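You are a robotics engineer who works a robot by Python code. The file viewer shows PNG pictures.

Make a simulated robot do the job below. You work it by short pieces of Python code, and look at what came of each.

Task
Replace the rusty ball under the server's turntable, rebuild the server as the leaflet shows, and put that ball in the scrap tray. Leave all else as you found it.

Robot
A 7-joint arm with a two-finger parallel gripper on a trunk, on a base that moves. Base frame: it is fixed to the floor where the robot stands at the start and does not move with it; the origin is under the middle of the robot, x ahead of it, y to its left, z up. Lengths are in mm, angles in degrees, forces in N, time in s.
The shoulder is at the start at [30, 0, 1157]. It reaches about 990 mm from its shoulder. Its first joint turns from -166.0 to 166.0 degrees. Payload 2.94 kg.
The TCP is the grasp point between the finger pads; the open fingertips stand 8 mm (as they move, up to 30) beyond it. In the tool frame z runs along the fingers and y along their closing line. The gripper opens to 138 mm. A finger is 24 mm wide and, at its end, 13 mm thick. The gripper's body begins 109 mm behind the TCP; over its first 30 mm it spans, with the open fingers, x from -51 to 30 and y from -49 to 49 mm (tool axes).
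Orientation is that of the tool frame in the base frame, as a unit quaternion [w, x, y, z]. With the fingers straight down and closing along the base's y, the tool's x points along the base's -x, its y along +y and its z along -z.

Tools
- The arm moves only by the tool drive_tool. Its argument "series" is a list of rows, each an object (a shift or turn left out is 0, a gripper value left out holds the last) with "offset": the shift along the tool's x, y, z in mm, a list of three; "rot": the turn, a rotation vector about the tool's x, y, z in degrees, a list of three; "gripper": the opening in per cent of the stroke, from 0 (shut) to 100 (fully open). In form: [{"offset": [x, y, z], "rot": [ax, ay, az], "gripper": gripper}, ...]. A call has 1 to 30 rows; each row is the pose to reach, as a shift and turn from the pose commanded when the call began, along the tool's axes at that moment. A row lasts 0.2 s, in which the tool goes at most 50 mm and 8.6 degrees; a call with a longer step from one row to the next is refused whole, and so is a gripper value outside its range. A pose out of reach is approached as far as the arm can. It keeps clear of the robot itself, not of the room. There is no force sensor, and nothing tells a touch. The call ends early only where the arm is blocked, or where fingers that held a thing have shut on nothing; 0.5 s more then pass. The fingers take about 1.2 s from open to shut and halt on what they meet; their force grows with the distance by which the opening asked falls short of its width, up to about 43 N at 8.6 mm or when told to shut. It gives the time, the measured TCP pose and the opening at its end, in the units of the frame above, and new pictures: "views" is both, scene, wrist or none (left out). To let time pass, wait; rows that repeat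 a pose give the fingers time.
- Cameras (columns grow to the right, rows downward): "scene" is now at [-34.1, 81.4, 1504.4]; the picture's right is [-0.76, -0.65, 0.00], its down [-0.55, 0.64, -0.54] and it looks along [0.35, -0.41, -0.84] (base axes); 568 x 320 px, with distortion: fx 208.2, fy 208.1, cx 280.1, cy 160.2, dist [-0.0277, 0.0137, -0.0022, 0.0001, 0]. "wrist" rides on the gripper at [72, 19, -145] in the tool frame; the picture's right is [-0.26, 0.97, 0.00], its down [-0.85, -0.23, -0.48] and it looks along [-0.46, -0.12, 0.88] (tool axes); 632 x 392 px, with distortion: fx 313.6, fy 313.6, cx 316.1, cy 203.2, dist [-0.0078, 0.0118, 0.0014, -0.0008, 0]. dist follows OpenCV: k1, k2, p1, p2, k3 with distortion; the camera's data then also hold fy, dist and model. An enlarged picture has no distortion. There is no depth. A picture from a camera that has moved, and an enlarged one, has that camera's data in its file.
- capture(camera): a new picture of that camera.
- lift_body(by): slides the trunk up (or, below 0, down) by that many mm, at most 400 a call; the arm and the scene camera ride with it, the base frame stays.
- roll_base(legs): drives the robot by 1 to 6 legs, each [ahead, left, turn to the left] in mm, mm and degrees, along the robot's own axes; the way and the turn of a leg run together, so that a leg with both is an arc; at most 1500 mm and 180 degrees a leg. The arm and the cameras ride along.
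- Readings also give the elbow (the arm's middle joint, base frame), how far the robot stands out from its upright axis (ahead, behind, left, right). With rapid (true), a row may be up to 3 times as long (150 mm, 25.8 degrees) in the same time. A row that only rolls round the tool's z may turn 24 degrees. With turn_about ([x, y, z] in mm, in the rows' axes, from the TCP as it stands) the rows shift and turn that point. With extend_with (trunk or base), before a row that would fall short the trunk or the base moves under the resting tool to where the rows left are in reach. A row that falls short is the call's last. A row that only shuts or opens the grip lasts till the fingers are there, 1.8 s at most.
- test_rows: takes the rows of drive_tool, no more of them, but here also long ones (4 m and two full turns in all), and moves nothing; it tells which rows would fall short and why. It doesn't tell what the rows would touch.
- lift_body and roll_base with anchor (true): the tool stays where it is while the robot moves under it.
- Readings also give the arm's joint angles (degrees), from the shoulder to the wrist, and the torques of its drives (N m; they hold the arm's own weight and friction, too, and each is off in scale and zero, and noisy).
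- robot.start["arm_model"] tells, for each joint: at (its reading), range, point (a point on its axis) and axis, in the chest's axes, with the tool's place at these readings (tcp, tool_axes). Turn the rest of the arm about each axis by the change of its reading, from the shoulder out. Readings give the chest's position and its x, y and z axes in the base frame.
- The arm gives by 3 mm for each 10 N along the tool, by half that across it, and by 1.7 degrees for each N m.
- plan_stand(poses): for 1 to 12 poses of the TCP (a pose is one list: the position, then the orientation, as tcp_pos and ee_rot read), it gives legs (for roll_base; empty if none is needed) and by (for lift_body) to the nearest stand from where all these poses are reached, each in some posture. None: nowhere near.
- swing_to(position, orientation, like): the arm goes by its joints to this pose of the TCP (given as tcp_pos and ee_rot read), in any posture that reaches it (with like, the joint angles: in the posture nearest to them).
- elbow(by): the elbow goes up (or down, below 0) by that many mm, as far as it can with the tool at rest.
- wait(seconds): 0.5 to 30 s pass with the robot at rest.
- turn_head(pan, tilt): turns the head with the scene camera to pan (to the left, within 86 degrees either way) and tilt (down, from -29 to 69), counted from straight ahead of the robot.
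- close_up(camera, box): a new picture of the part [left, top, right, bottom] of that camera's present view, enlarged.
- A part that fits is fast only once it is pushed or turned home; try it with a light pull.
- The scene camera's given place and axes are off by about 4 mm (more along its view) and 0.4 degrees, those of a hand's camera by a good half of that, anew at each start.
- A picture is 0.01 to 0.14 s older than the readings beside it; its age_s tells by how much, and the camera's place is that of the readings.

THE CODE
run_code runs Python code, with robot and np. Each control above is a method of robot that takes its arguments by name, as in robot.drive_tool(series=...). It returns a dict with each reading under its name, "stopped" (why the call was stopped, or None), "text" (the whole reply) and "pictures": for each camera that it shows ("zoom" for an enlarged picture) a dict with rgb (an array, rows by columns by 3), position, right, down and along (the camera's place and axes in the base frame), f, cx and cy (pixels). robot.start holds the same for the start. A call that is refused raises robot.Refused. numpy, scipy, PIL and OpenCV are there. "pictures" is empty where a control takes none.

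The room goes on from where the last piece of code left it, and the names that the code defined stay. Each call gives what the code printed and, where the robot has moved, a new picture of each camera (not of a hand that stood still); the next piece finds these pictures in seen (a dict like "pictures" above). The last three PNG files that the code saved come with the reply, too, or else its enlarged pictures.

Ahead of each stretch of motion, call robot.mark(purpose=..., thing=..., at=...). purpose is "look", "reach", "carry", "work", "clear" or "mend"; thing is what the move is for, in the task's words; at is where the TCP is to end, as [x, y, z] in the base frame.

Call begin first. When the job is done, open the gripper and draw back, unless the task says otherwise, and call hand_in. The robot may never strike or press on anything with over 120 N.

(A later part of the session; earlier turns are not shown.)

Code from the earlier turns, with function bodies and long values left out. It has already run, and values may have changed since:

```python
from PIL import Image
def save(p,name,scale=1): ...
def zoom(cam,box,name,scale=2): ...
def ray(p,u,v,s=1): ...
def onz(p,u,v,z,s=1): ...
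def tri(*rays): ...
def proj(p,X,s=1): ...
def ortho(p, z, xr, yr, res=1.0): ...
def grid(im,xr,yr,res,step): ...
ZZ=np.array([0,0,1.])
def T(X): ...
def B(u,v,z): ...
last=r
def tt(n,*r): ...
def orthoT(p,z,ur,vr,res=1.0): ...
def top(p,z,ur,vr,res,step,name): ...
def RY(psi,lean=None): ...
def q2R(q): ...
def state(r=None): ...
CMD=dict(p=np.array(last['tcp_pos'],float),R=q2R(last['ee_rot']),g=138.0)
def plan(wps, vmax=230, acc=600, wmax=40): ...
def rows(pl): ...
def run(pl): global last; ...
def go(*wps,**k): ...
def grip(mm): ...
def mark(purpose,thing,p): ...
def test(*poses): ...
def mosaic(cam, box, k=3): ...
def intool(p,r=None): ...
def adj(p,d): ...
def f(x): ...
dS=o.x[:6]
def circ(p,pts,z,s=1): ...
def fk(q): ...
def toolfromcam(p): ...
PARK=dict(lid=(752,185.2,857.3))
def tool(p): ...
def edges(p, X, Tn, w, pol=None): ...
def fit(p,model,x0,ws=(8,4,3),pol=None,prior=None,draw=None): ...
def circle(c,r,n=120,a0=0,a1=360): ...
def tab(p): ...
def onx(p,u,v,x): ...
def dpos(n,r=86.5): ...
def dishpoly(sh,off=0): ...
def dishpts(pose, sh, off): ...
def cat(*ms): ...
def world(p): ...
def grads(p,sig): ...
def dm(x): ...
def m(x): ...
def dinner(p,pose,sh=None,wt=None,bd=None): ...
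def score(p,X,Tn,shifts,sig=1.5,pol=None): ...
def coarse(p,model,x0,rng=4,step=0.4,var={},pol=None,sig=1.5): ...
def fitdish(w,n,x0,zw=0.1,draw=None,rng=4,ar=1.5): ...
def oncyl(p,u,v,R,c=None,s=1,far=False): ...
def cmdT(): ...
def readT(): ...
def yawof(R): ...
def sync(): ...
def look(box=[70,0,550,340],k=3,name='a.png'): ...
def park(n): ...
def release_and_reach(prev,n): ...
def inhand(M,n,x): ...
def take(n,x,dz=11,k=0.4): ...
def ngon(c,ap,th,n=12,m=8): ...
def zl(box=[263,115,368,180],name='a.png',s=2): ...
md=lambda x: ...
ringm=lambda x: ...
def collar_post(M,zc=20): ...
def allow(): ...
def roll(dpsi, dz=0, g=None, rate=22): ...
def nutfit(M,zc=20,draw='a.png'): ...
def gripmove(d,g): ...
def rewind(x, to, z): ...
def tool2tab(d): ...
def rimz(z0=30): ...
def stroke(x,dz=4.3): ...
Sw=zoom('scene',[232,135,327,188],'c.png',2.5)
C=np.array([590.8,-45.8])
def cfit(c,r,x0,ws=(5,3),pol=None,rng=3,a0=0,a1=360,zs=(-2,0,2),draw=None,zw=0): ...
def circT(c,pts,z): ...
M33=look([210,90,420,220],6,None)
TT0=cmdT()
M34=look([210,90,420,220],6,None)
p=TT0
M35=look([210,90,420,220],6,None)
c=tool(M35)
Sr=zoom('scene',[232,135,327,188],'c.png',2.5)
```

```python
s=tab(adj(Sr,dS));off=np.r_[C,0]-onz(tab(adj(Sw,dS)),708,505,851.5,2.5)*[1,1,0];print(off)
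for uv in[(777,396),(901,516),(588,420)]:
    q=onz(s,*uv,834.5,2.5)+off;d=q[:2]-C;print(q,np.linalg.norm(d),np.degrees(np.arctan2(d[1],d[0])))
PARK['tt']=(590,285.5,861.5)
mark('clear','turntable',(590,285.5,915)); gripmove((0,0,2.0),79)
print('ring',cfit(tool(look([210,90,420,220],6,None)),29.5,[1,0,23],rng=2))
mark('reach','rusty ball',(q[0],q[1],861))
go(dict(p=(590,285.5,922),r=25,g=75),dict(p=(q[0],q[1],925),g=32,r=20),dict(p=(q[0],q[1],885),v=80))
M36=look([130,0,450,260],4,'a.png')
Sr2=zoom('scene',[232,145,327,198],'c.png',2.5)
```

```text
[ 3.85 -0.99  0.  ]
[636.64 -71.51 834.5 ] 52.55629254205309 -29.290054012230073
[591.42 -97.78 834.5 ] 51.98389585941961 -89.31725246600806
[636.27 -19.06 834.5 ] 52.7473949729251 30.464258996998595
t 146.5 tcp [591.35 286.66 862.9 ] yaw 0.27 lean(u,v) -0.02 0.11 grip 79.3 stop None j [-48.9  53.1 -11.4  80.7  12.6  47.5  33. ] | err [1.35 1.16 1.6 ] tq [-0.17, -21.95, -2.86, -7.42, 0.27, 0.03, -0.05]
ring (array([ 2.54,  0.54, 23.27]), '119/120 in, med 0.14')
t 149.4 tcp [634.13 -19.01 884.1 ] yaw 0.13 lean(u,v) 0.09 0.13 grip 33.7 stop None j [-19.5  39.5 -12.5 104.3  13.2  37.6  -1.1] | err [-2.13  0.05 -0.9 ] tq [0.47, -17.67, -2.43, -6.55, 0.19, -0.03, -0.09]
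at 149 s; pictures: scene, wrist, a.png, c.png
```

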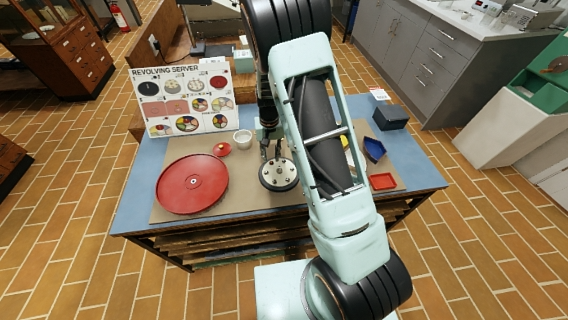

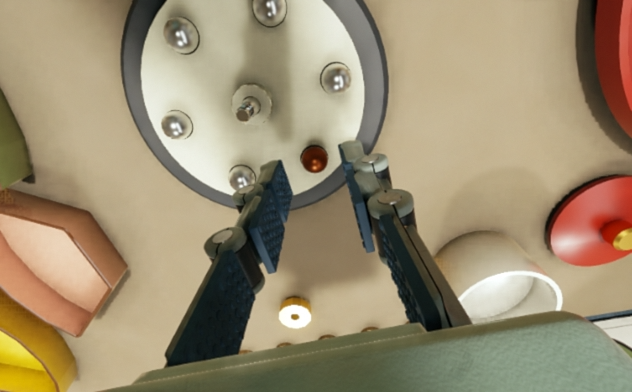

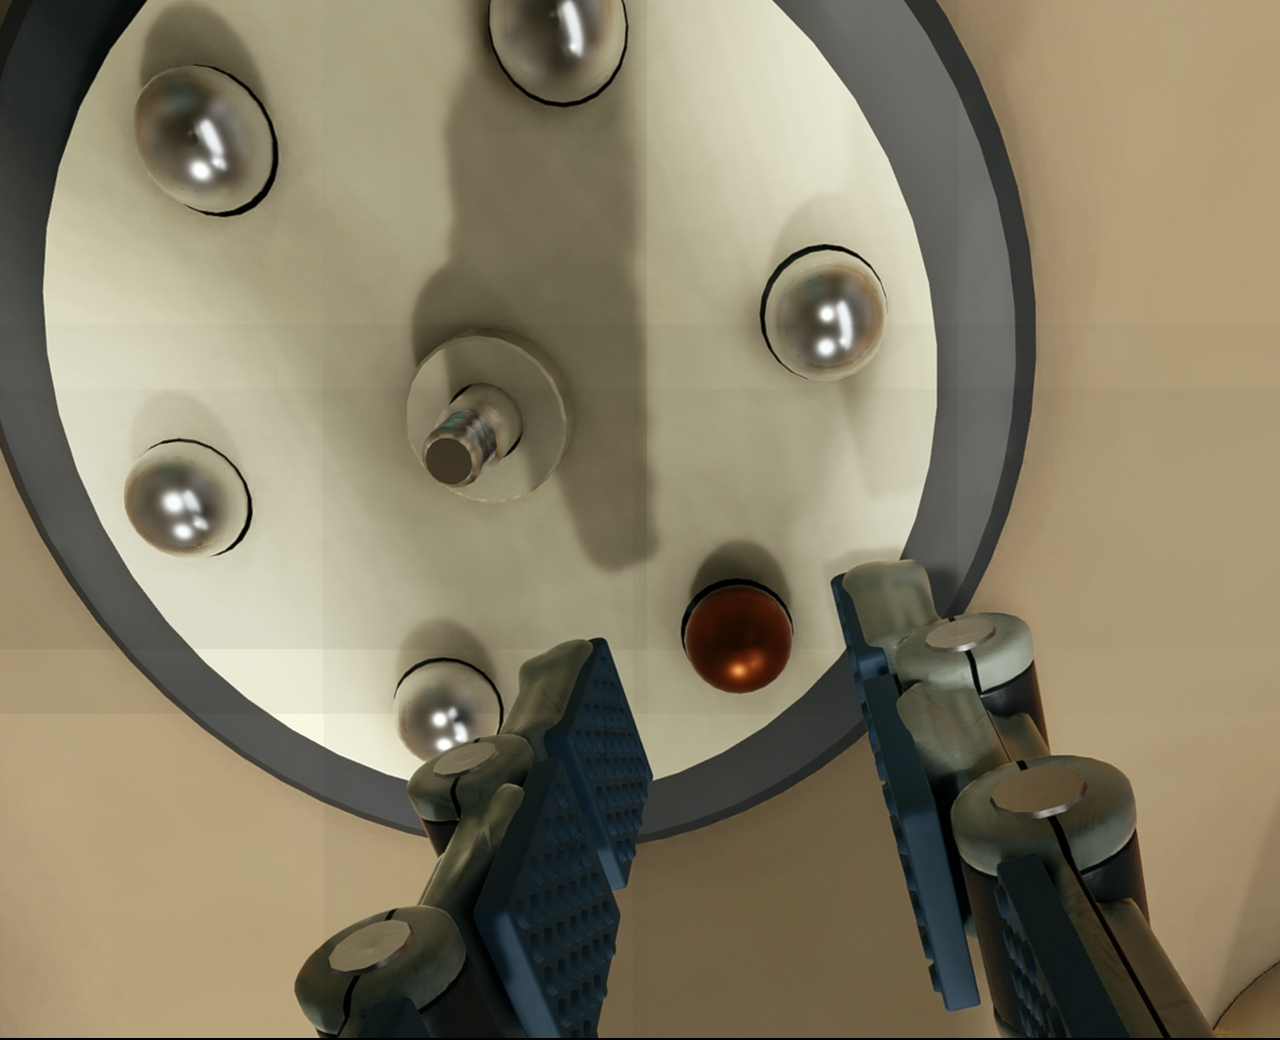

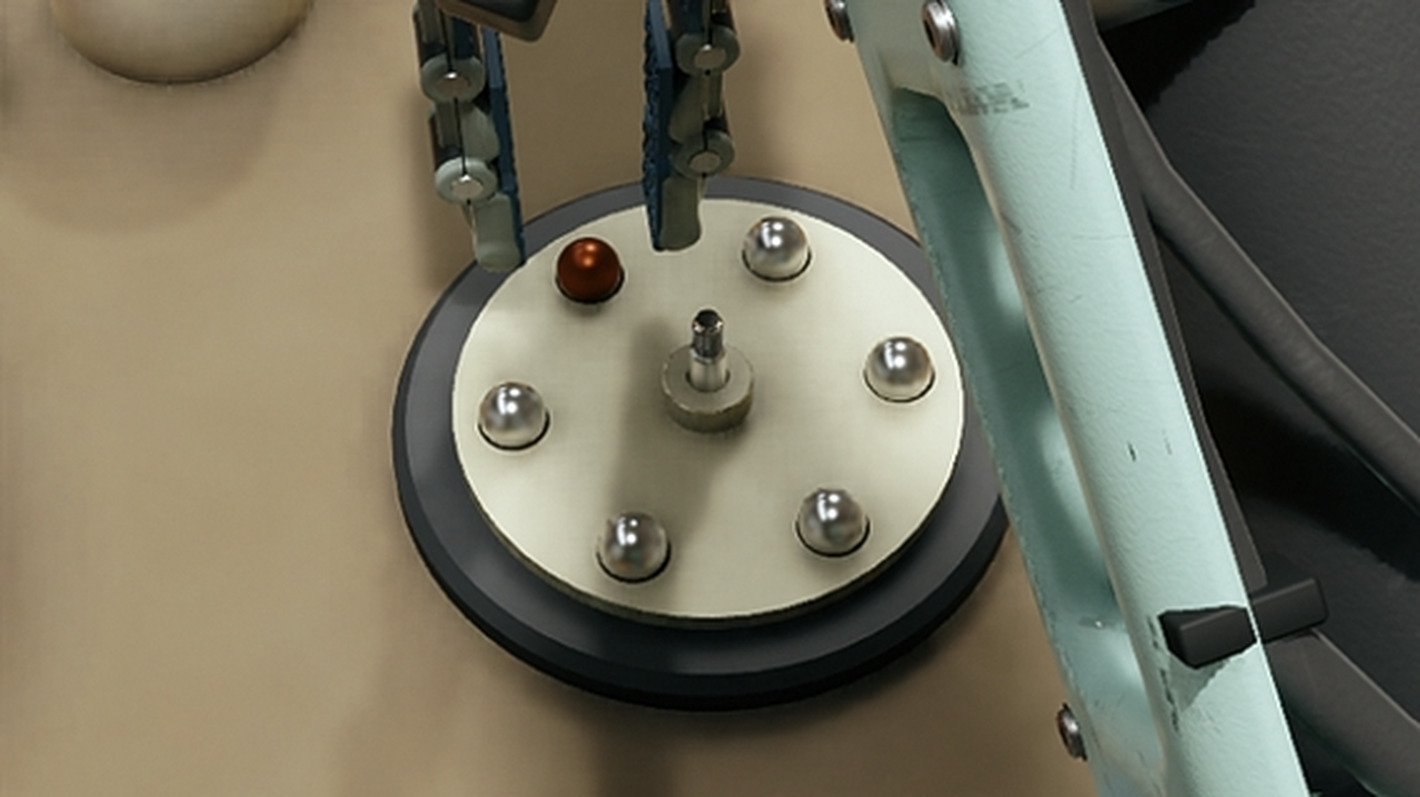

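```python
w=world(M36)
print('post top',[onz(w,450,462,z) for z in(864,865.5,867)])
def sphere(p,cen,r,n=90,a0=0,a1=360):
    d=np.array(cen)-p['position'];L=np.linalg.norm(d);d=d/L;e1=np.cross(p['down'],d);e1/=np.linalg.norm(e1);e2=np.cross(d,e1)
    a=np.radians(np.linspace(a0,a1,n,endpoint=False))[:,None];rr=r*np.sqrt(1-r*r/L/L)
    return np.array(cen)-d*r*r/L+rr*(np.cos(a)*e1+np.sin(a)*e2),-np.sin(a)*e1+np.cos(a)*e2
s=tab(adj(Sr2,dS));s['position']=s['position']+off
for z in(828,830,832):
    print(z,'cage',fit(w,lambda x:circle([x[0],x[1],z],x[2],300),circT(w,[(44,300),(937,360),(653,776),(773,0),(143,0),(300,722)],z),ws=(4,3)),'scene',fit(s,lambda x:circle([x[0],x[1],z],x[2],200,-100,100),[*C,68.5],ws=(2,1.5)))
    print('  hole',circT(w,[(738,578),(681,635),(794,630),(700,592),(778,594)],z))
for r in(8.5,8.73,9): print(r,fit(w,lambda x:sphere(w,x,r,60,20,160),onz(w,739,639,834),ws=(5,3),prior=lambda x:(proj(w,x)[0]-[739,639.5])*2))
print('scene balls',[np.round(2*fit(s,lambda x:sphere(s,[x[0],x[1],834],x[2],60,170,370),[*onz(s,*uv,834,2.5)[:2],8.7],ws=(2,1.5))[0][2],2) for uv in[(589,269),(777,247),(511,413)]])
Image.fromarray(M36['rgb'][560:710,660:820]).resize((960,900),Image.LANCZOS).save('a.png')
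```

```text
post top [array([590.26, -45.83, 864.  ]), array([590.02, -45.41, 865.5 ]), array([589.79, -44.99, 867.  ])]
828 cage (array([590.39, -45.86,  68.09]), '196/300 in, med 0.27') scene (array([594.05, -45.65,  68.28]), '187/200 in, med 0.10')
  hole [635.45 -19.57   9.57]
830 cage (array([590.13, -45.4 ,  67.42]), '196/300 in, med 0.27') scene (array([592.65, -45.46,  68.07]), '187/200 in, med 0.09')
  hole [634.74 -19.37   9.47]
832 cage (array([589.87, -44.94,  66.74]), '196/300 in, med 0.27') scene (array([591.25, -45.28,  67.87]), '188/200 in, med 0.09')
  hole [634.03 -19.17   9.38]
8.5 (array([632.94, -18.66, 838.23]), '60/60 in, med 0.09')
8.73 (array([634.8 , -19.18, 833.06]), '60/60 in, med 0.09')
9 (array([636.99, -19.79, 827.  ]), '60/60 in, med 0.09')
scene balls [np.float64(17.2), np.float64(17.63), np.float64(17.1)]
at 149 s; pictures: a.png
```

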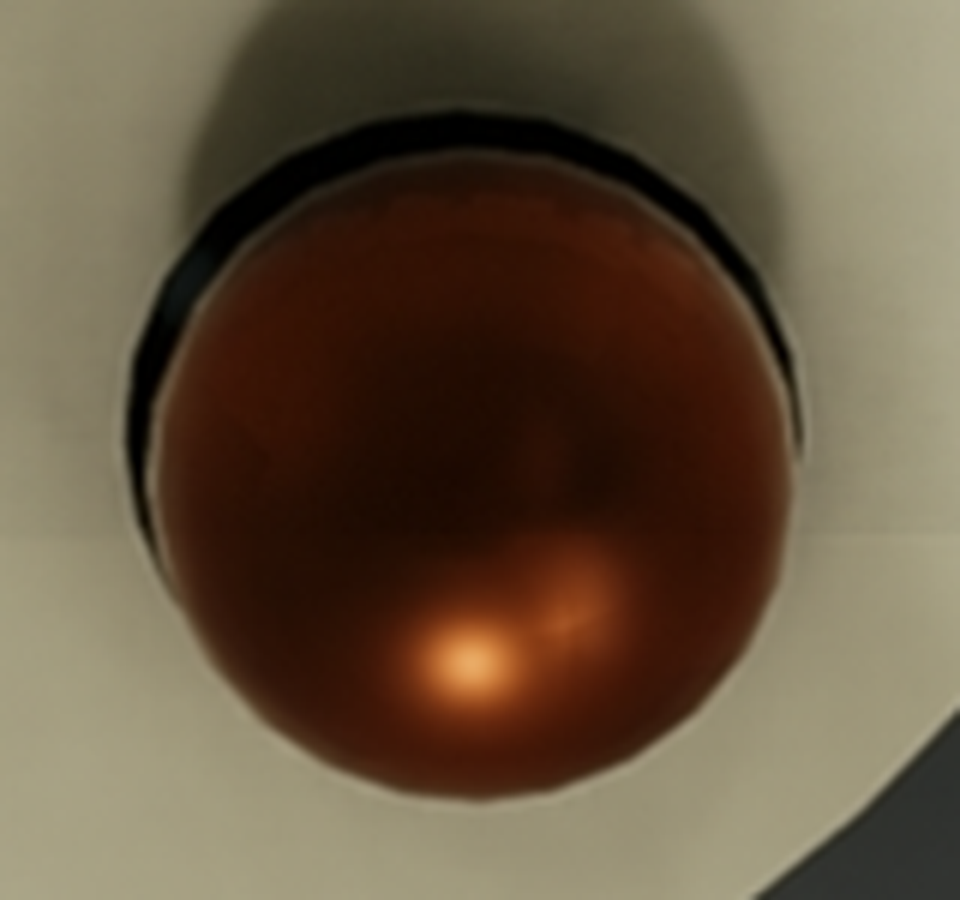

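```python
go(dict(p=(636.6,-19.2,872),g=26,v=40,r=0),dict(p=(636.6,-19.2,860),v=20))
M37=look([230,90,400,220],6,None);c=tool(M37)
def ballfit(c,x0,r=8.8,draw='a.png',zw=0.0):
    mm=lambda x:sphere(c,x,r,120);y=coarse(c,mm,x0,rng=4,step=0.25);return fit(c,mm,y,ws=(5,3),draw=draw,prior=lambda x:[(x[2]-x0[2])*zw])
print(ballfit(c,[0.8,0,27],zw=5),ballfit(c,[0.8,0,27]))
```

```text
t 150.7 tcp [636.16 -17.05 860.1 ] yaw 0.13 lean(u,v) 0.09 0.13 grip 25.9 stop None j [-19.   42.5 -11.6 103.8  13.8  35.1  -1.4] | err [-0.44  2.15  0.1 ] tq [0.04, -18.22, -2.68, -6.19, 0.27, 0.12, -0.02]
(array([ 1.18, -1.78, 26.57]), '108/120 in, med 0.37') (array([ 1.21, -1.78, 26.51]), '109/120 in, med 0.35')
at 151 s; pictures: scene, wrist, a.png
```

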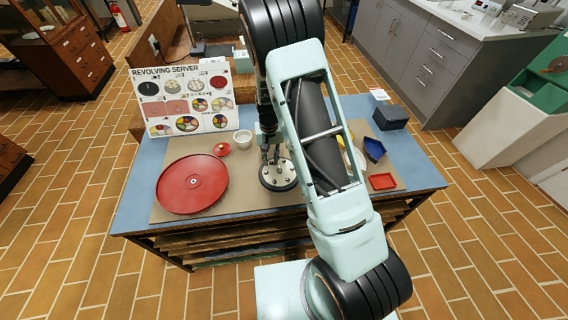

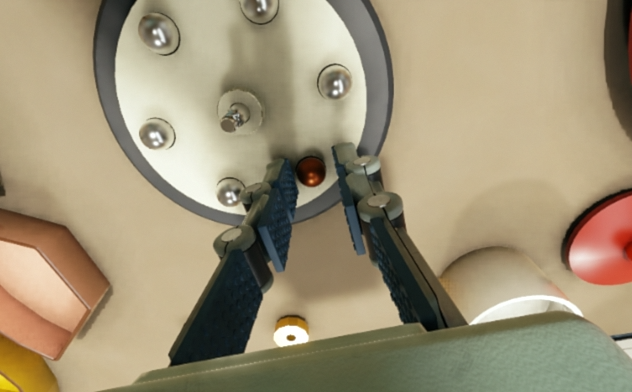

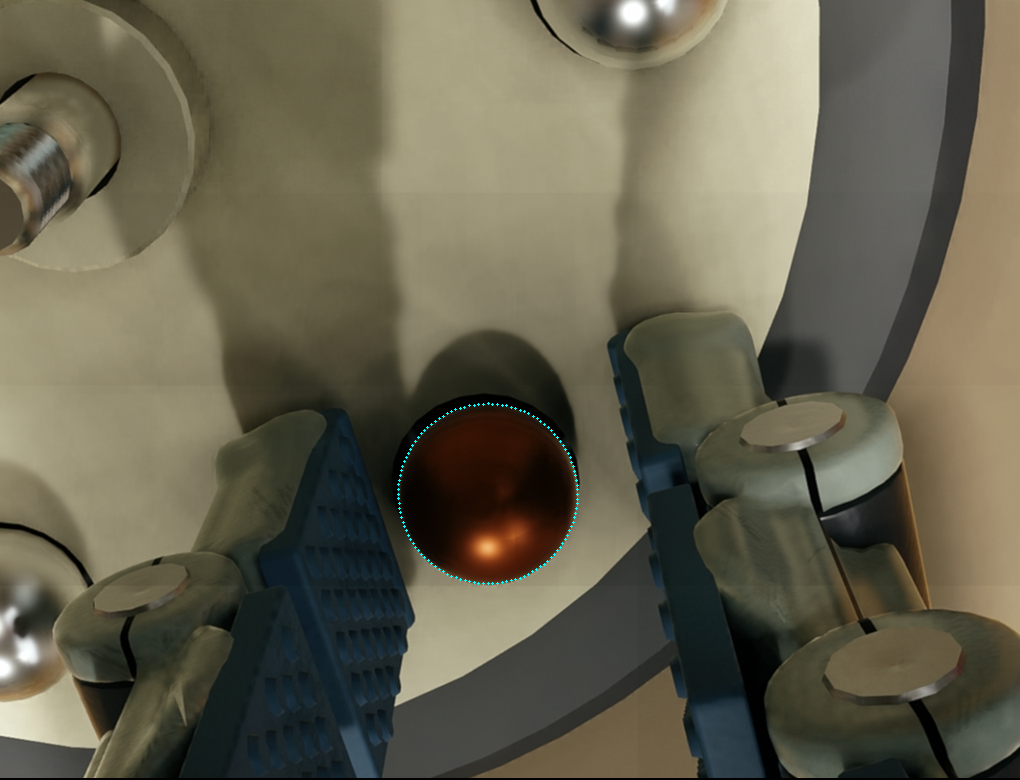

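```python
p0=CMD['p']+B(0,-1.8,0)
run([(p0,CMD['R'],26),(p0-ZZ*0.6,CMD['R'],26),(p0-ZZ*0.6,CMD['R'],13.5)])
M38=look([230,90,400,220],6,None);print(ballfit(tool(M38),[0.8,0,26],draw='b.png'))
BALL0=cmdT()
assert last['grip_width']>15.5
mark('carry','rusty ball',(840,-60,849))
go(dict(p=tuple(BALL0+[0,0,4]),v=15))
M39=look([230,90,400,220],6,None);print(ballfit(tool(M39),[0.8,0,26],draw='a.png'))
```

```text
t 151.7 tcp [635.77 -21.06 860.6 ] yaw 0.13 lean(u,v) 0.09 0.13 grip 18.1 stop None j [-18.6  42.5 -11.5 103.9  13.9  35.   -1.8] | err [-0.83 -0.06  1.2 ] tq [-0.11, -18.72, -2.78, -5.97, 0.21, -0.03, -0.04]
(array([ 2.09,  0.39, 25.04]), '89/120 in, med 0.28')
t 152.5 tcp [635.6 -19.2 863.7] yaw 0.13 lean(u,v) 0.09 0.13 grip 18.1 stop None j [-18.7  42.1 -11.6 103.9  13.7  35.3  -1.7] | err [-1.   1.8  0.3] tq [0.33, -18.51, -2.6, -6.48, 0.2, 0.12, -0.05]
(array([ 2.06,  0.4 , 25.03]), '82/120 in, med 0.27')
at 153 s; pictures: scene, wrist, b.png, a.png
```

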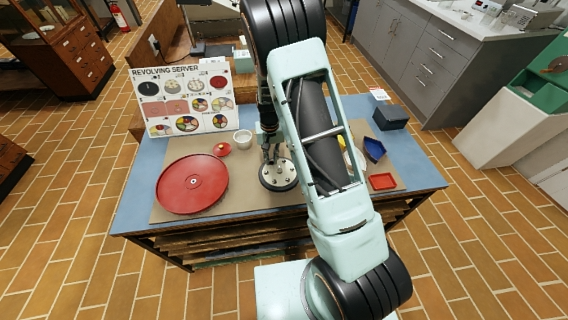

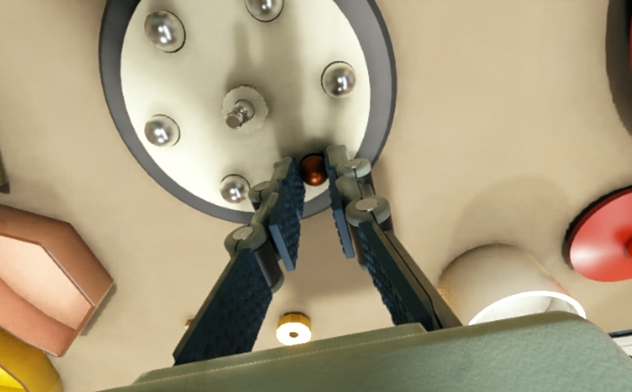

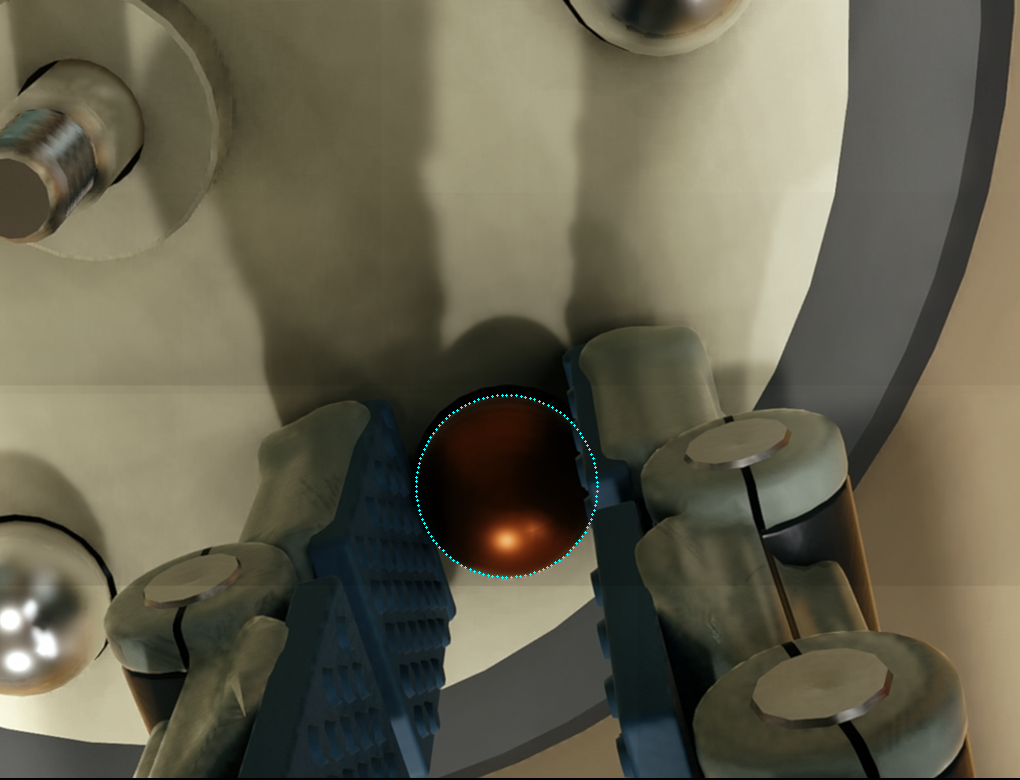

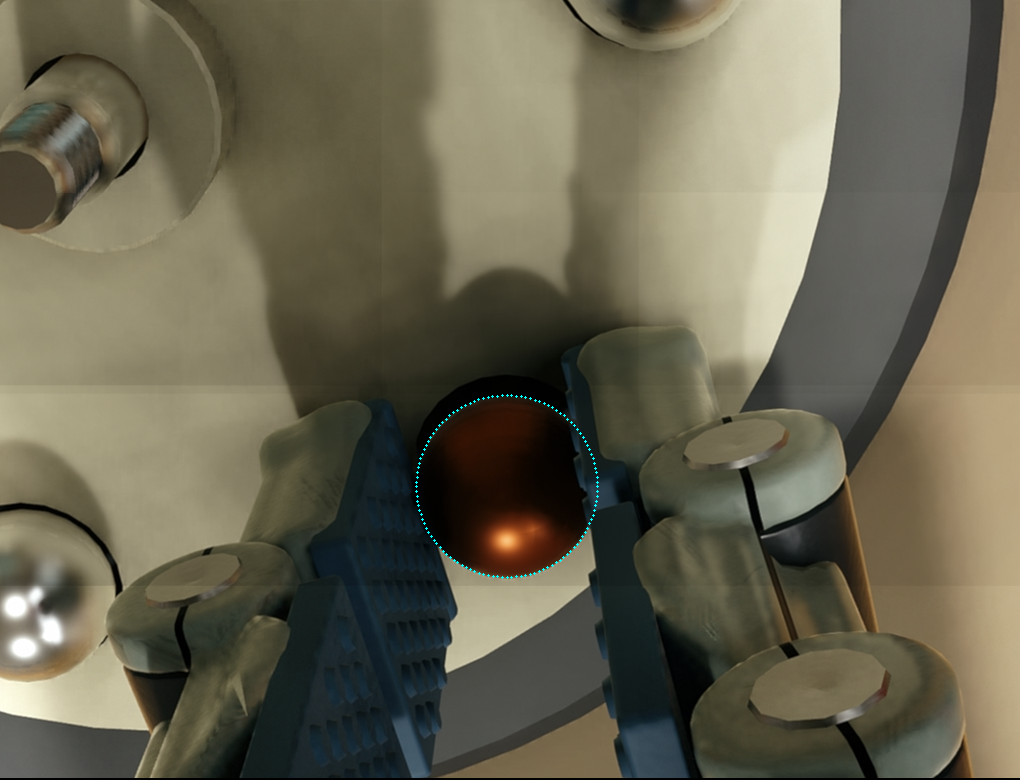

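```python
mark('carry','rusty ball',(842,-59.6,848))
go(dict(p=(*BALL0[:2],890),r=15,v=100),dict(p=(842,-59.6,890),r=20),dict(p=(842,-59.6,860),v=60))
M40=look([200,70,440,220],6,'a.png');w=world(M40)
print(last['text'])
```

```text
t 154.9 tcp [841.55 -59.04 860.4 ] yaw 0.13 lean(u,v) 0.09 0.13 grip 18.1 stop None j [ -7.5  73.  -11.4  39.5  11.9  68.3  -0.8] | err [-0.45  0.56  0.4 ] tq [0.31, -24.96, -2.65, -8.94, 0.18, 0.16, -0.02]
t: 154.9
tcp_pos: [764.5, -356.7, 860.4]
ee_rot: [0.001, 0.181, 0.983, 0.001]
grip_width: 18.1
joint angles: [-7.5, 73.0, -11.4, 39.5, 11.9, 68.3, -0.8]
joint torques: [0.31, -24.96, -2.65, -8.94, 0.18, 0.16, -0.02]
elbow: [448.4, -241.8, 1231.2]
joints allow a turn about the tool's z of: [180.0, -180.0]
trunk travel left (down, up): [-378.0, 76.0]
robot x, y, heading: [79.5, -143.0, -21.3]
stands out: [771.0, 283.0, 283.0, 283.0]
chest position: [77.4, -137.6, 1158.3]
chest axes: [[0.9315, -0.3636, 0.0], [0.3636, 0.9315, 0.0], [0.0, 0.0, 1.0]]
head pan, tilt: [-8.0, 51.9]
at 155 s; pictures: scene, wrist, a.png
```

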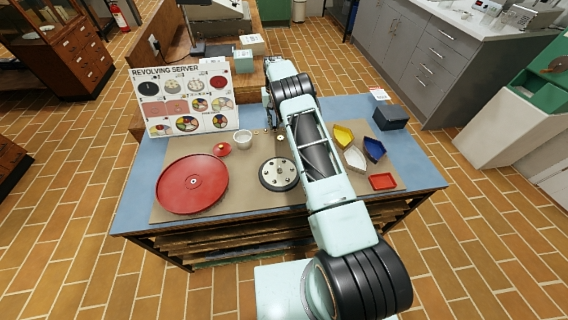

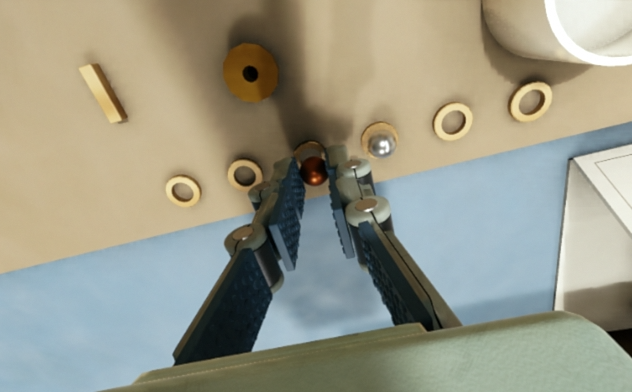

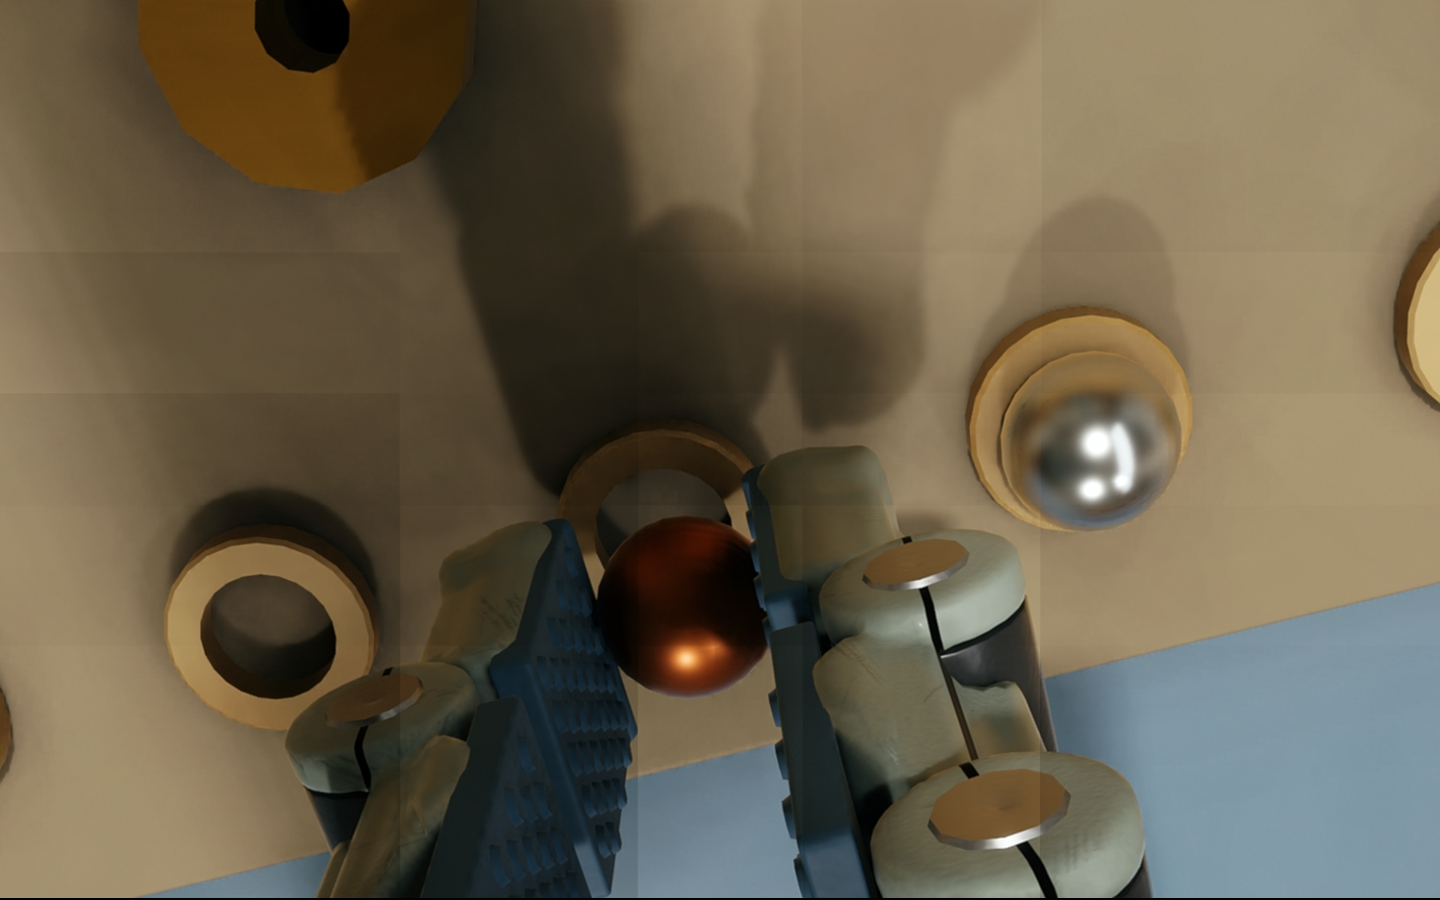

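```python
c=tool(M40)
for z in(43,44,45,46):
    a=circT(c,[(268,574),(201,632),(270,698),(337,638)],z);b=circT(c,[(663,469),(596,525),(731,522),(620,483)],z);d=circT(c,[(1085,314),(971,425),(1192,410),(1020,513)],z)
    print(z,a,b,d,d[1]-a[1])
print('spare',ballfit(c,onz(c,1095,448,38),r=9,zw=5,draw=None),'held',ballfit(c,[1,0,27],r=9,zw=5,draw=None))
print([onz(c,1095,448,z) for z in(37,38,39,40)],[onz(c,687,606,z) for z in(25,26,27,28)])
```

```text
43 [  3.35 -46.31   7.35] [ 3.39 -1.82  7.22] [ 3.78 42.76 11.22] 89.07910681135337
44 [  3.   -46.67   7.38] [ 3.04 -1.93  7.26] [ 3.43 42.89 11.28] 89.55293184758366
45 [  2.65 -47.02   7.42] [ 2.68 -2.05  7.3 ] [ 3.08 43.01 11.34] 90.02675688381606
46 [  2.29 -47.37   7.46] [ 2.33 -2.16  7.33] [ 2.72 43.13 11.4 ] 90.50058192004661
spare (array([ 2.28, 43.  , 41.09]), '98/120 in, med 0.28') held (array([-0.18, -0.28, 30.69]), '72/120 in, med 0.48')
[array([ 2.98, 42.92, 37.  ]), array([ 2.61, 43.04, 38.  ]), array([ 2.25, 43.17, 39.  ]), array([ 1.88, 43.3 , 40.  ])] [array([ 2.11,  0.46, 25.  ]), array([ 1.71,  0.34, 26.  ]), array([ 1.31,  0.23, 27.  ]), array([ 0.91,  0.11, 28.  ])]
at 155 s; pictures: none, as the robot has not moved
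```

```python
p=cmdT()+[-1.2,-2.0,0]
go(dict(p=tuple(p-[0,0,4]),v=25,r=0),dict(p=tuple(p-[0,0,12.2]),v=20))
M41=look([200,70,440,220],6,'b.png');c=tool(M41)
r5_=cfit(c,7.42,[1.5,-45,33],zw=1);print(r5_)
assert abs(r5_[0][0]-1.5)<2.5 and abs(r5_[0][1]+44.7)<2.5
PARK['rusty']=tuple(cmdT());p=cmdT()
mark('clear','rusty ball',p+[0,0,25]);grip(27)
mark('reach','new ball',p+[0,45,0])
go(dict(p=tuple(p+[0,0,27]),r=8,v=70),dict(p=tuple(p+[0,45,27]),r=8,v=90),dict(p=tuple(p+[0,45,0]),v=40))
M42=look([200,70,440,220],6,'a.png')
```

```text
t 155.9 tcp [840.01 -61.45 850.  ] yaw 0.13 lean(u,v) -0.02 0.11 grip 18.1 stop None j [ -7.3  74.  -11.3  39.3  11.9  67.6  -0.9] | err [-0.79  0.15  2.2 ] tq [0.01, -23.93, -2.57, -8.66, 0.38, -0.53, -0.04]
(array([  1.25, -45.43,  34.42]), '94/120 in, med 0.12')
t 156.4 tcp [840.49 -60.73 847.2 ] yaw 0.13 lean(u,v) -0.02 0.11 grip 26.8 stop None j [ -7.3  74.4 -11.3  38.7  11.9  67.7  -0.8] | err [-0.31  0.87 -0.6 ] tq [0.19, -25.52, -2.24, -8.29, 0.29, 0.0, -0.12]
t 158.5 tcp [840.73 -15.86 848.4 ] yaw 0.13 lean(u,v) -0.02 0.11 grip 26.8 stop None j [-10.6  75.  -11.   37.2  11.6  68.6   3.1] | err [-0.07  0.74  0.6 ] tq [-0.02, -25.43, -2.24, -8.4, 0.26, -0.01, 0.0]
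at 158 s; pictures: scene, wrist, b.png, a.png
```

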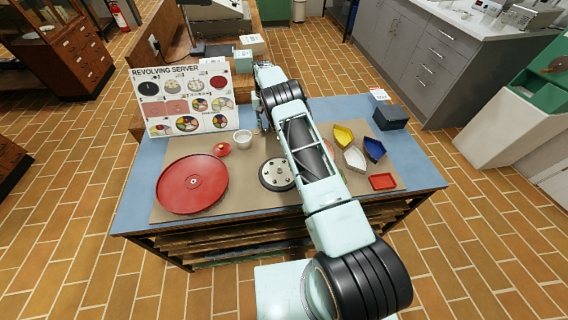

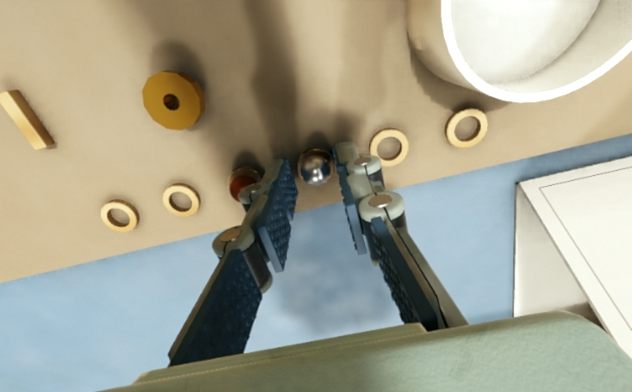

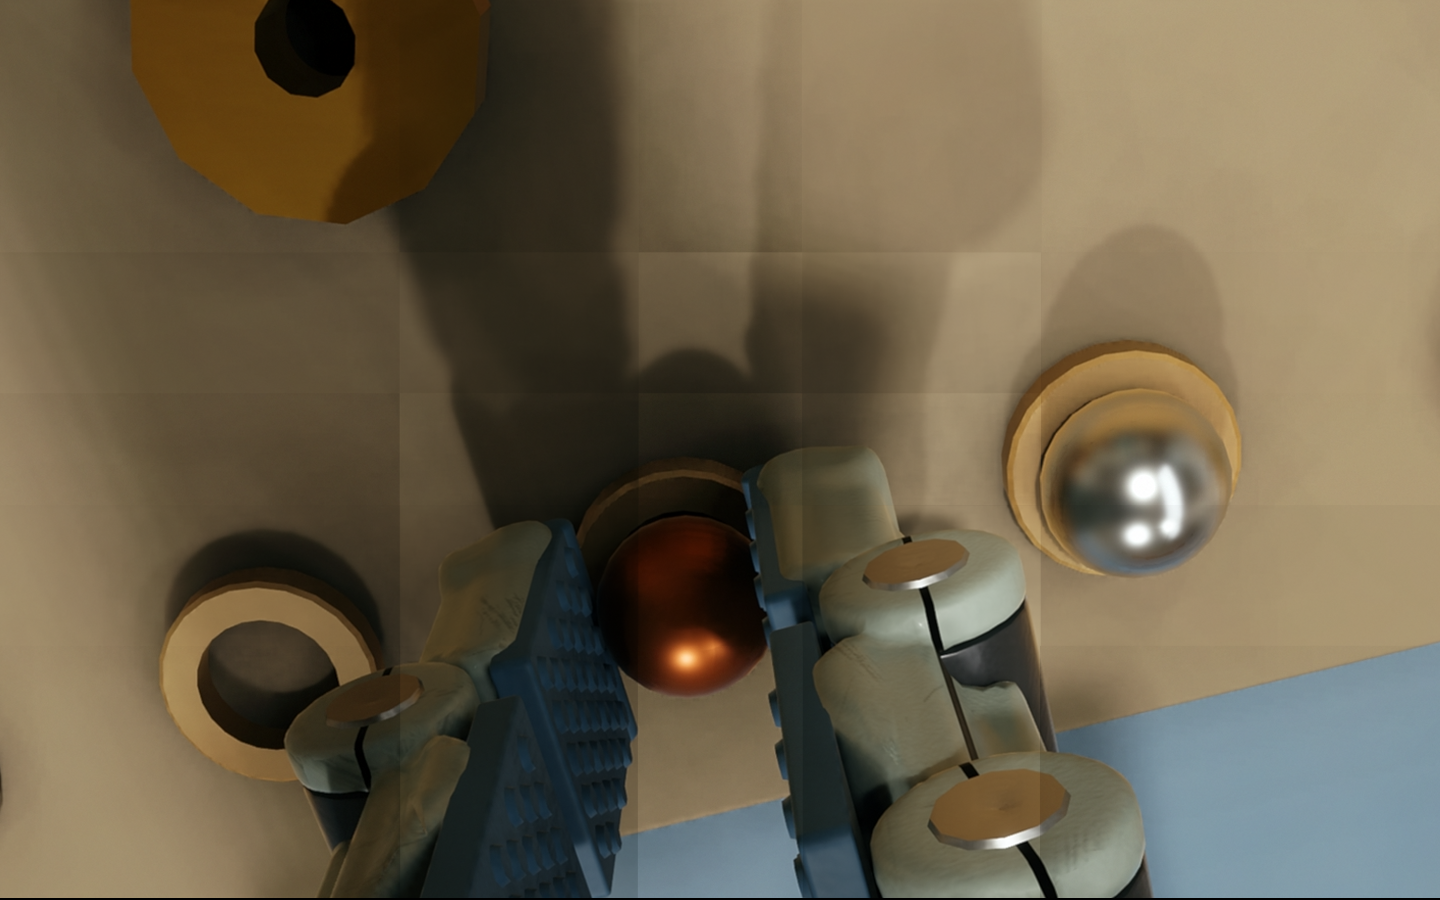

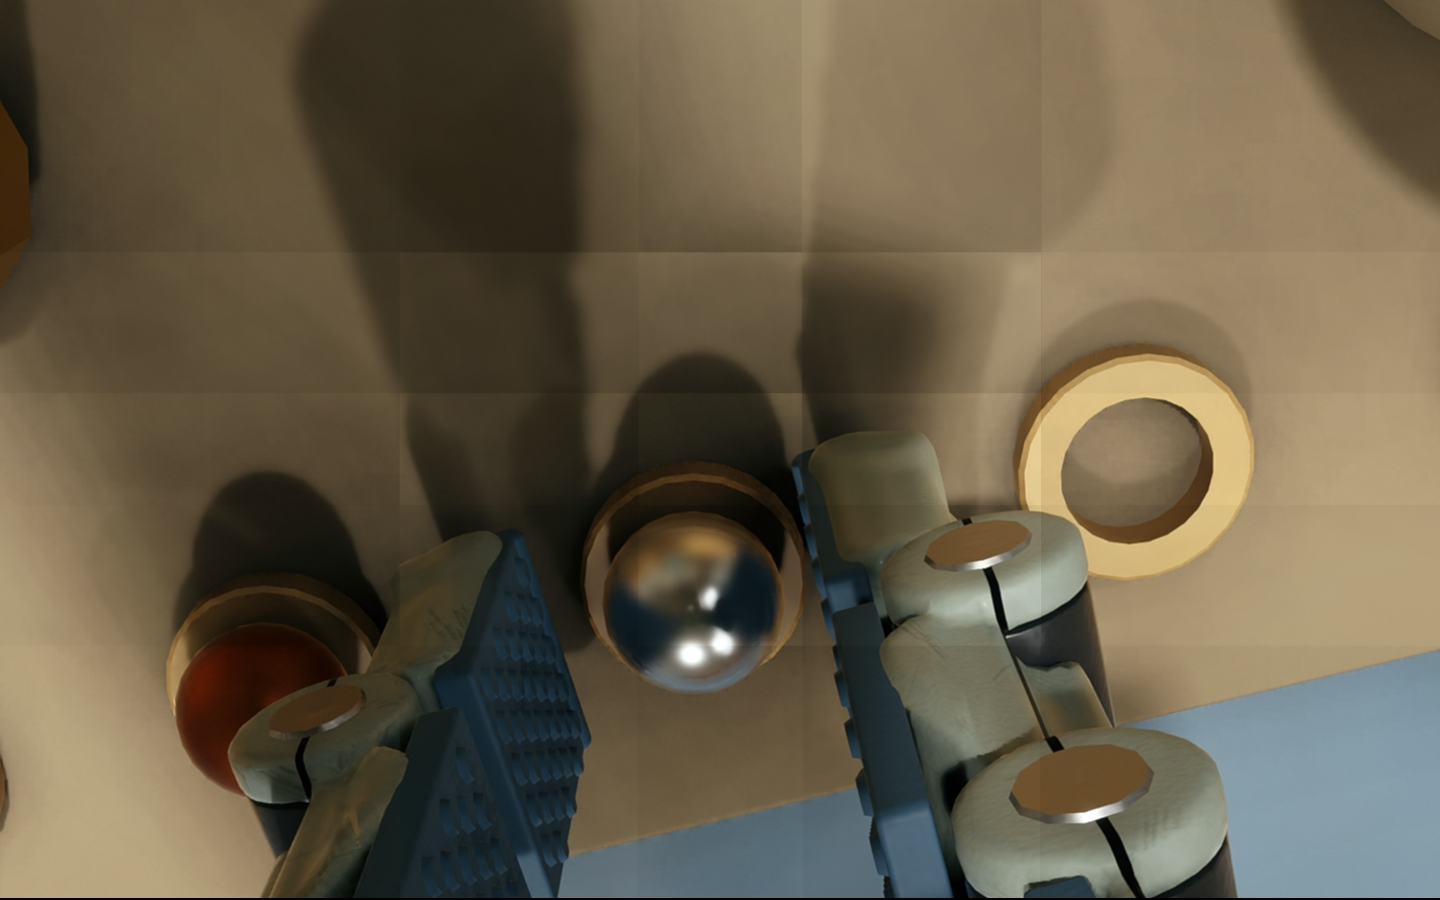

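```python
gripmove((-0.3,0.6,-1.2),13.5)
assert last['grip_width']>16.5
p=cmdT();mark('carry','new ball',(636.5,-20,860))
go(dict(p=(p[0],p[1],890),r=15,v=80),dict(p=(636.5,-20,892),r=12),dict(p=(636.5,-20,870),v=50))
M43=look([130,0,450,260],4,'b.png');M44=look([230,90,400,220],6,None);c=tool(M44)
print(ballfit(c,[1,0,25.5],zw=5,draw='a.png'))
c=tool(M43);w=world(M43)
```

```text
t 159.1 tcp [840.14 -17.69 846.  ] yaw 0.02 lean(u,v) -0.11 -0.02 grip 18.1 stop None j [-10.7  75.2 -11.   37.   11.5  68.6   3.2] | err [-0.36 -1.69 -0.6 ] tq [-0.7, -25.28, -1.7, -8.56, 0.68, 0.04, -0.04]
t 161.8 tcp [636.97 -18.88 871.6 ] yaw 0.02 lean(u,v) -0.11 -0.02 grip 18.1 stop None j [-19.   41.4 -12.  103.7  13.5  36.5  -1.3] | err [0.47 1.12 1.6 ] tq [0.46, -18.39, -2.74, -5.96, 0.24, 0.11, -0.07]
(array([ 2.39,  0.35, 24.17]), '75/120 in, med 0.42')
at 162 s; pictures: scene, wrist, b.png, a.png
```

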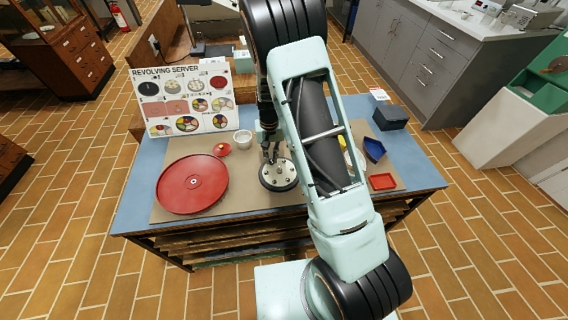

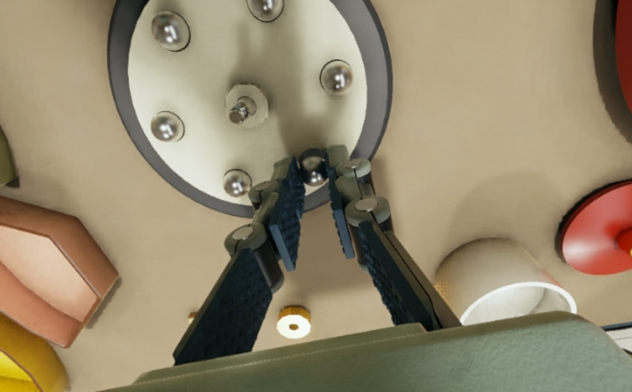

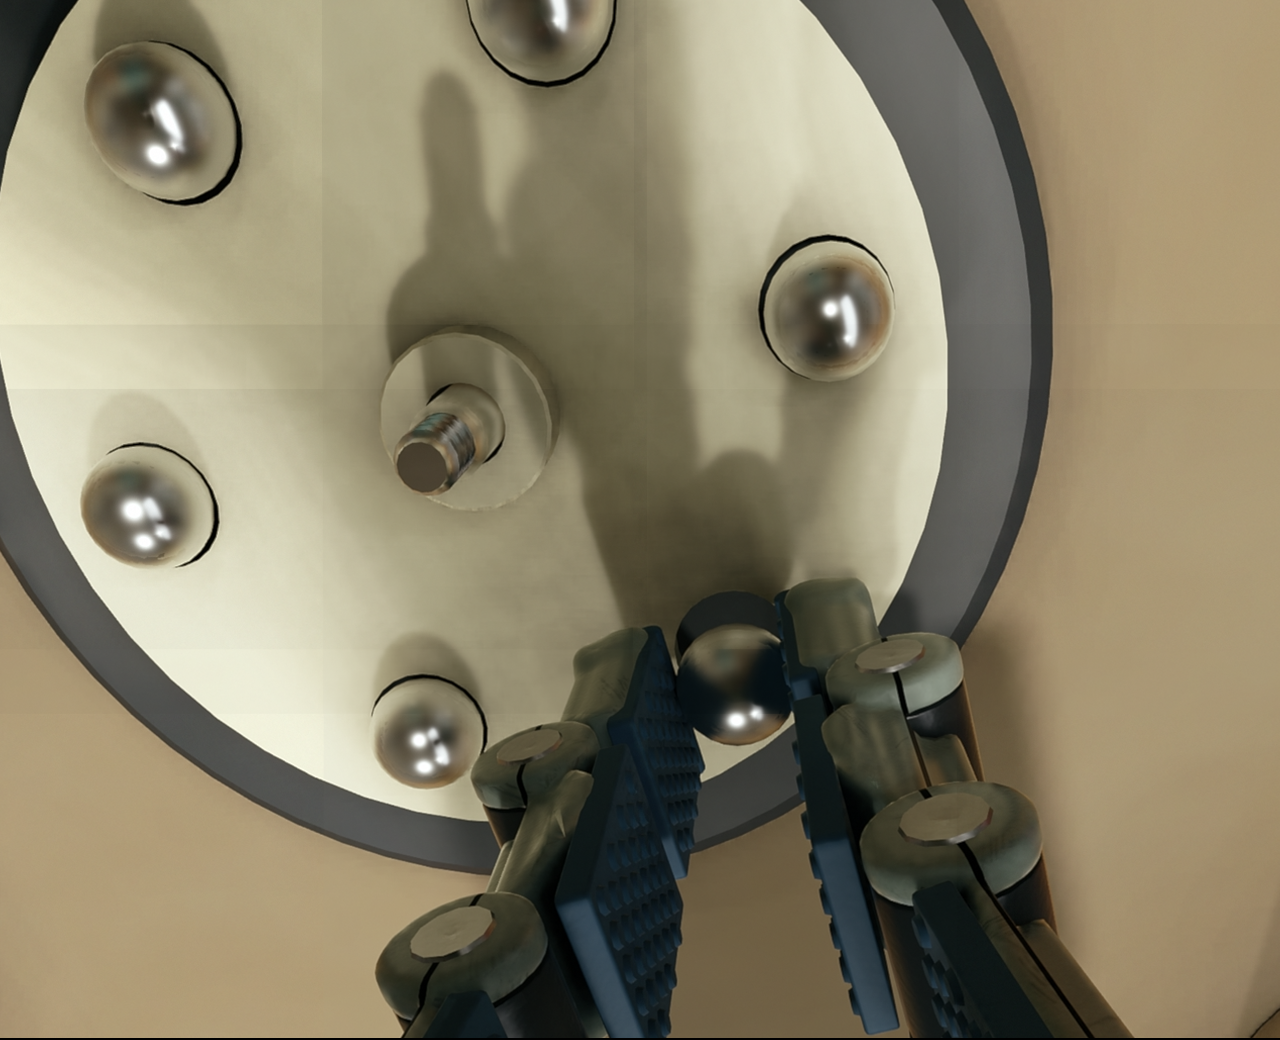

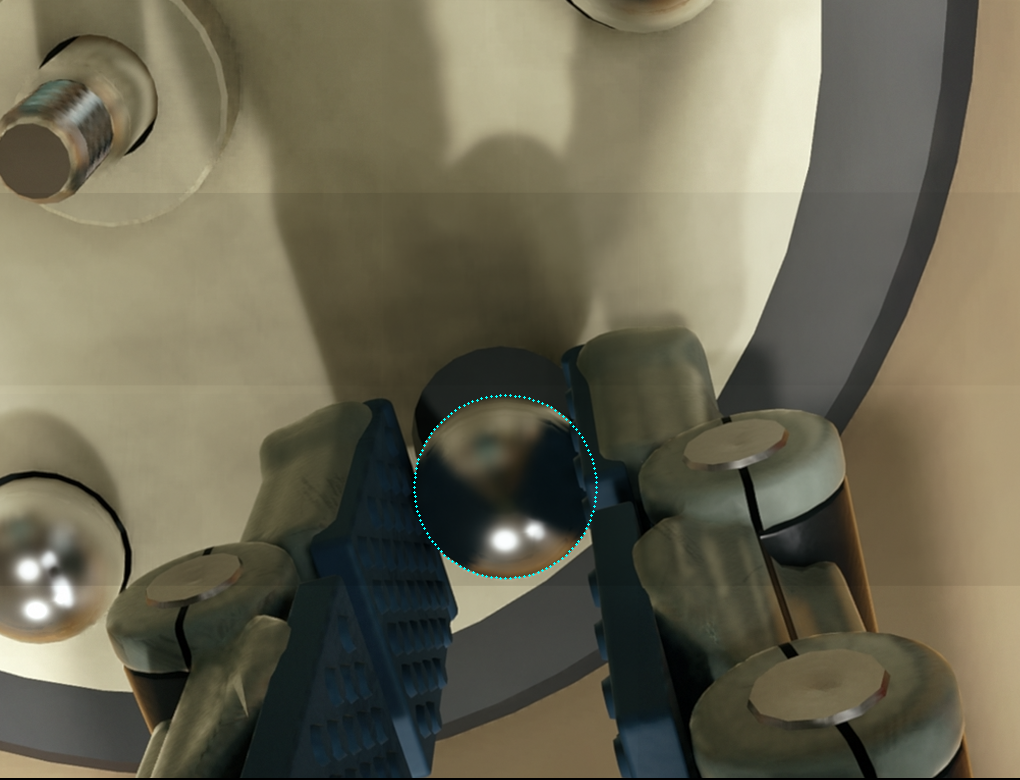

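```python
c=tool(M43)
cg=fit(c,lambda x:circle(x,67.42,300),[*circT(c,[(70,0),(800,0),(947,350),(100,590),(300,770)],41)[:2],41],ws=(8,4,3));print(cg)
z=cg[0][2];print('hole',cfit(tool(M44),9.47,[1.5,0,z],zs=[0],zw=10,a0=-70,a1=50,draw='a.png'))
print('ball',[onz(tool(M44),505.5,486,zz) for zz in(24.5,25.5,26.5)])
```

```text
(array([ 46.02, -26.31,  41.5 ]), '164/300 in, med 0.26')
hole (array([ 1.46, -0.37, 41.5 ]), '113/120 in, med 0.21')
ball [array([ 2.35,  0.37, 24.5 ]), array([ 1.95,  0.26, 25.5 ]), array([ 1.55,  0.14, 26.5 ])]
at 162 s; pictures: a.png
```

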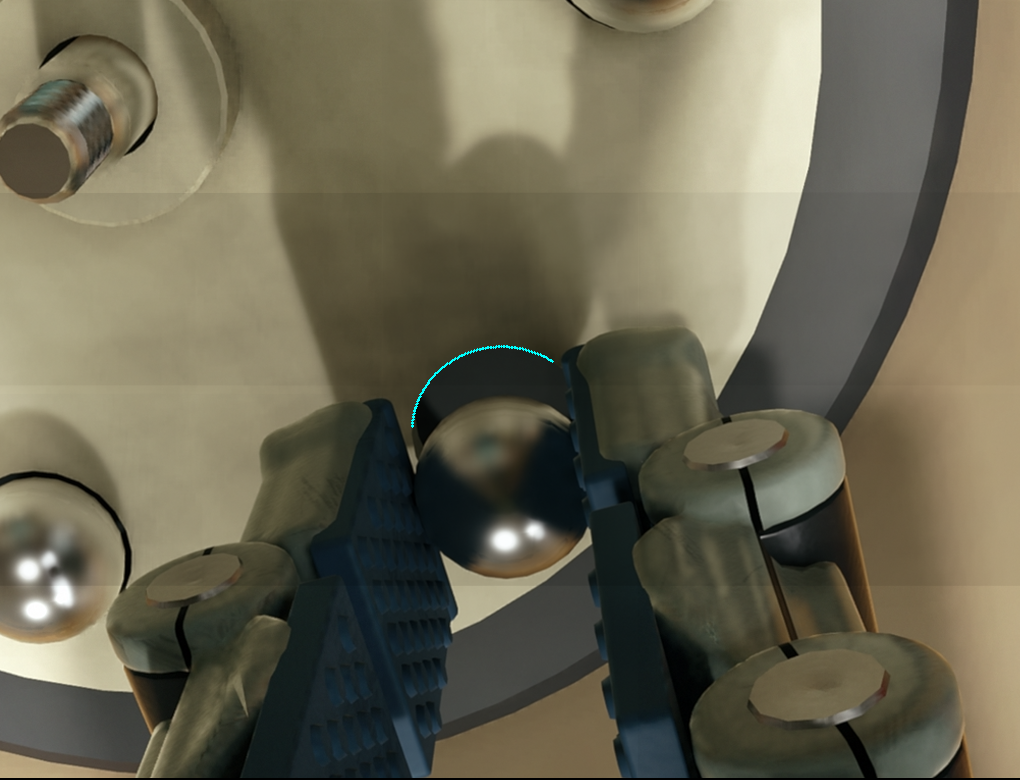

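```python
p=cmdT()+[0.4,-0.5,0]
go(dict(p=tuple(p-[0,0,3]),v=20,r=0),dict(p=tuple(p-[0,0,11.0]),v=18))
M45=look([130,0,450,260],4,'b.png');c=tool(M45)
print(fit(c,lambda x:circle(x,67.42,300),coarse(c,lambda x:circle(x,67.42,300),[46.4,-25.8,30.5],var={2:[-2,-1,0,1,2]}),ws=(4,3)))
```

```text
t 163.0 tcp [638.8  -20.86 858.5 ] yaw 0.13 lean(u,v) -0.13 0.09 grip 18.1 stop None j [-18.5  43.  -11.5 103.3  13.8  35.2  -1.7] | err [ 1.9  -0.36 -0.5 ] tq [0.03, -18.43, -2.72, -5.84, 0.27, -0.03, -0.09]
(array([ 47.7 , -25.07,  28.91]), '142/300 in, med 0.27')
at 163 s; pictures: scene, wrist, b.png
```

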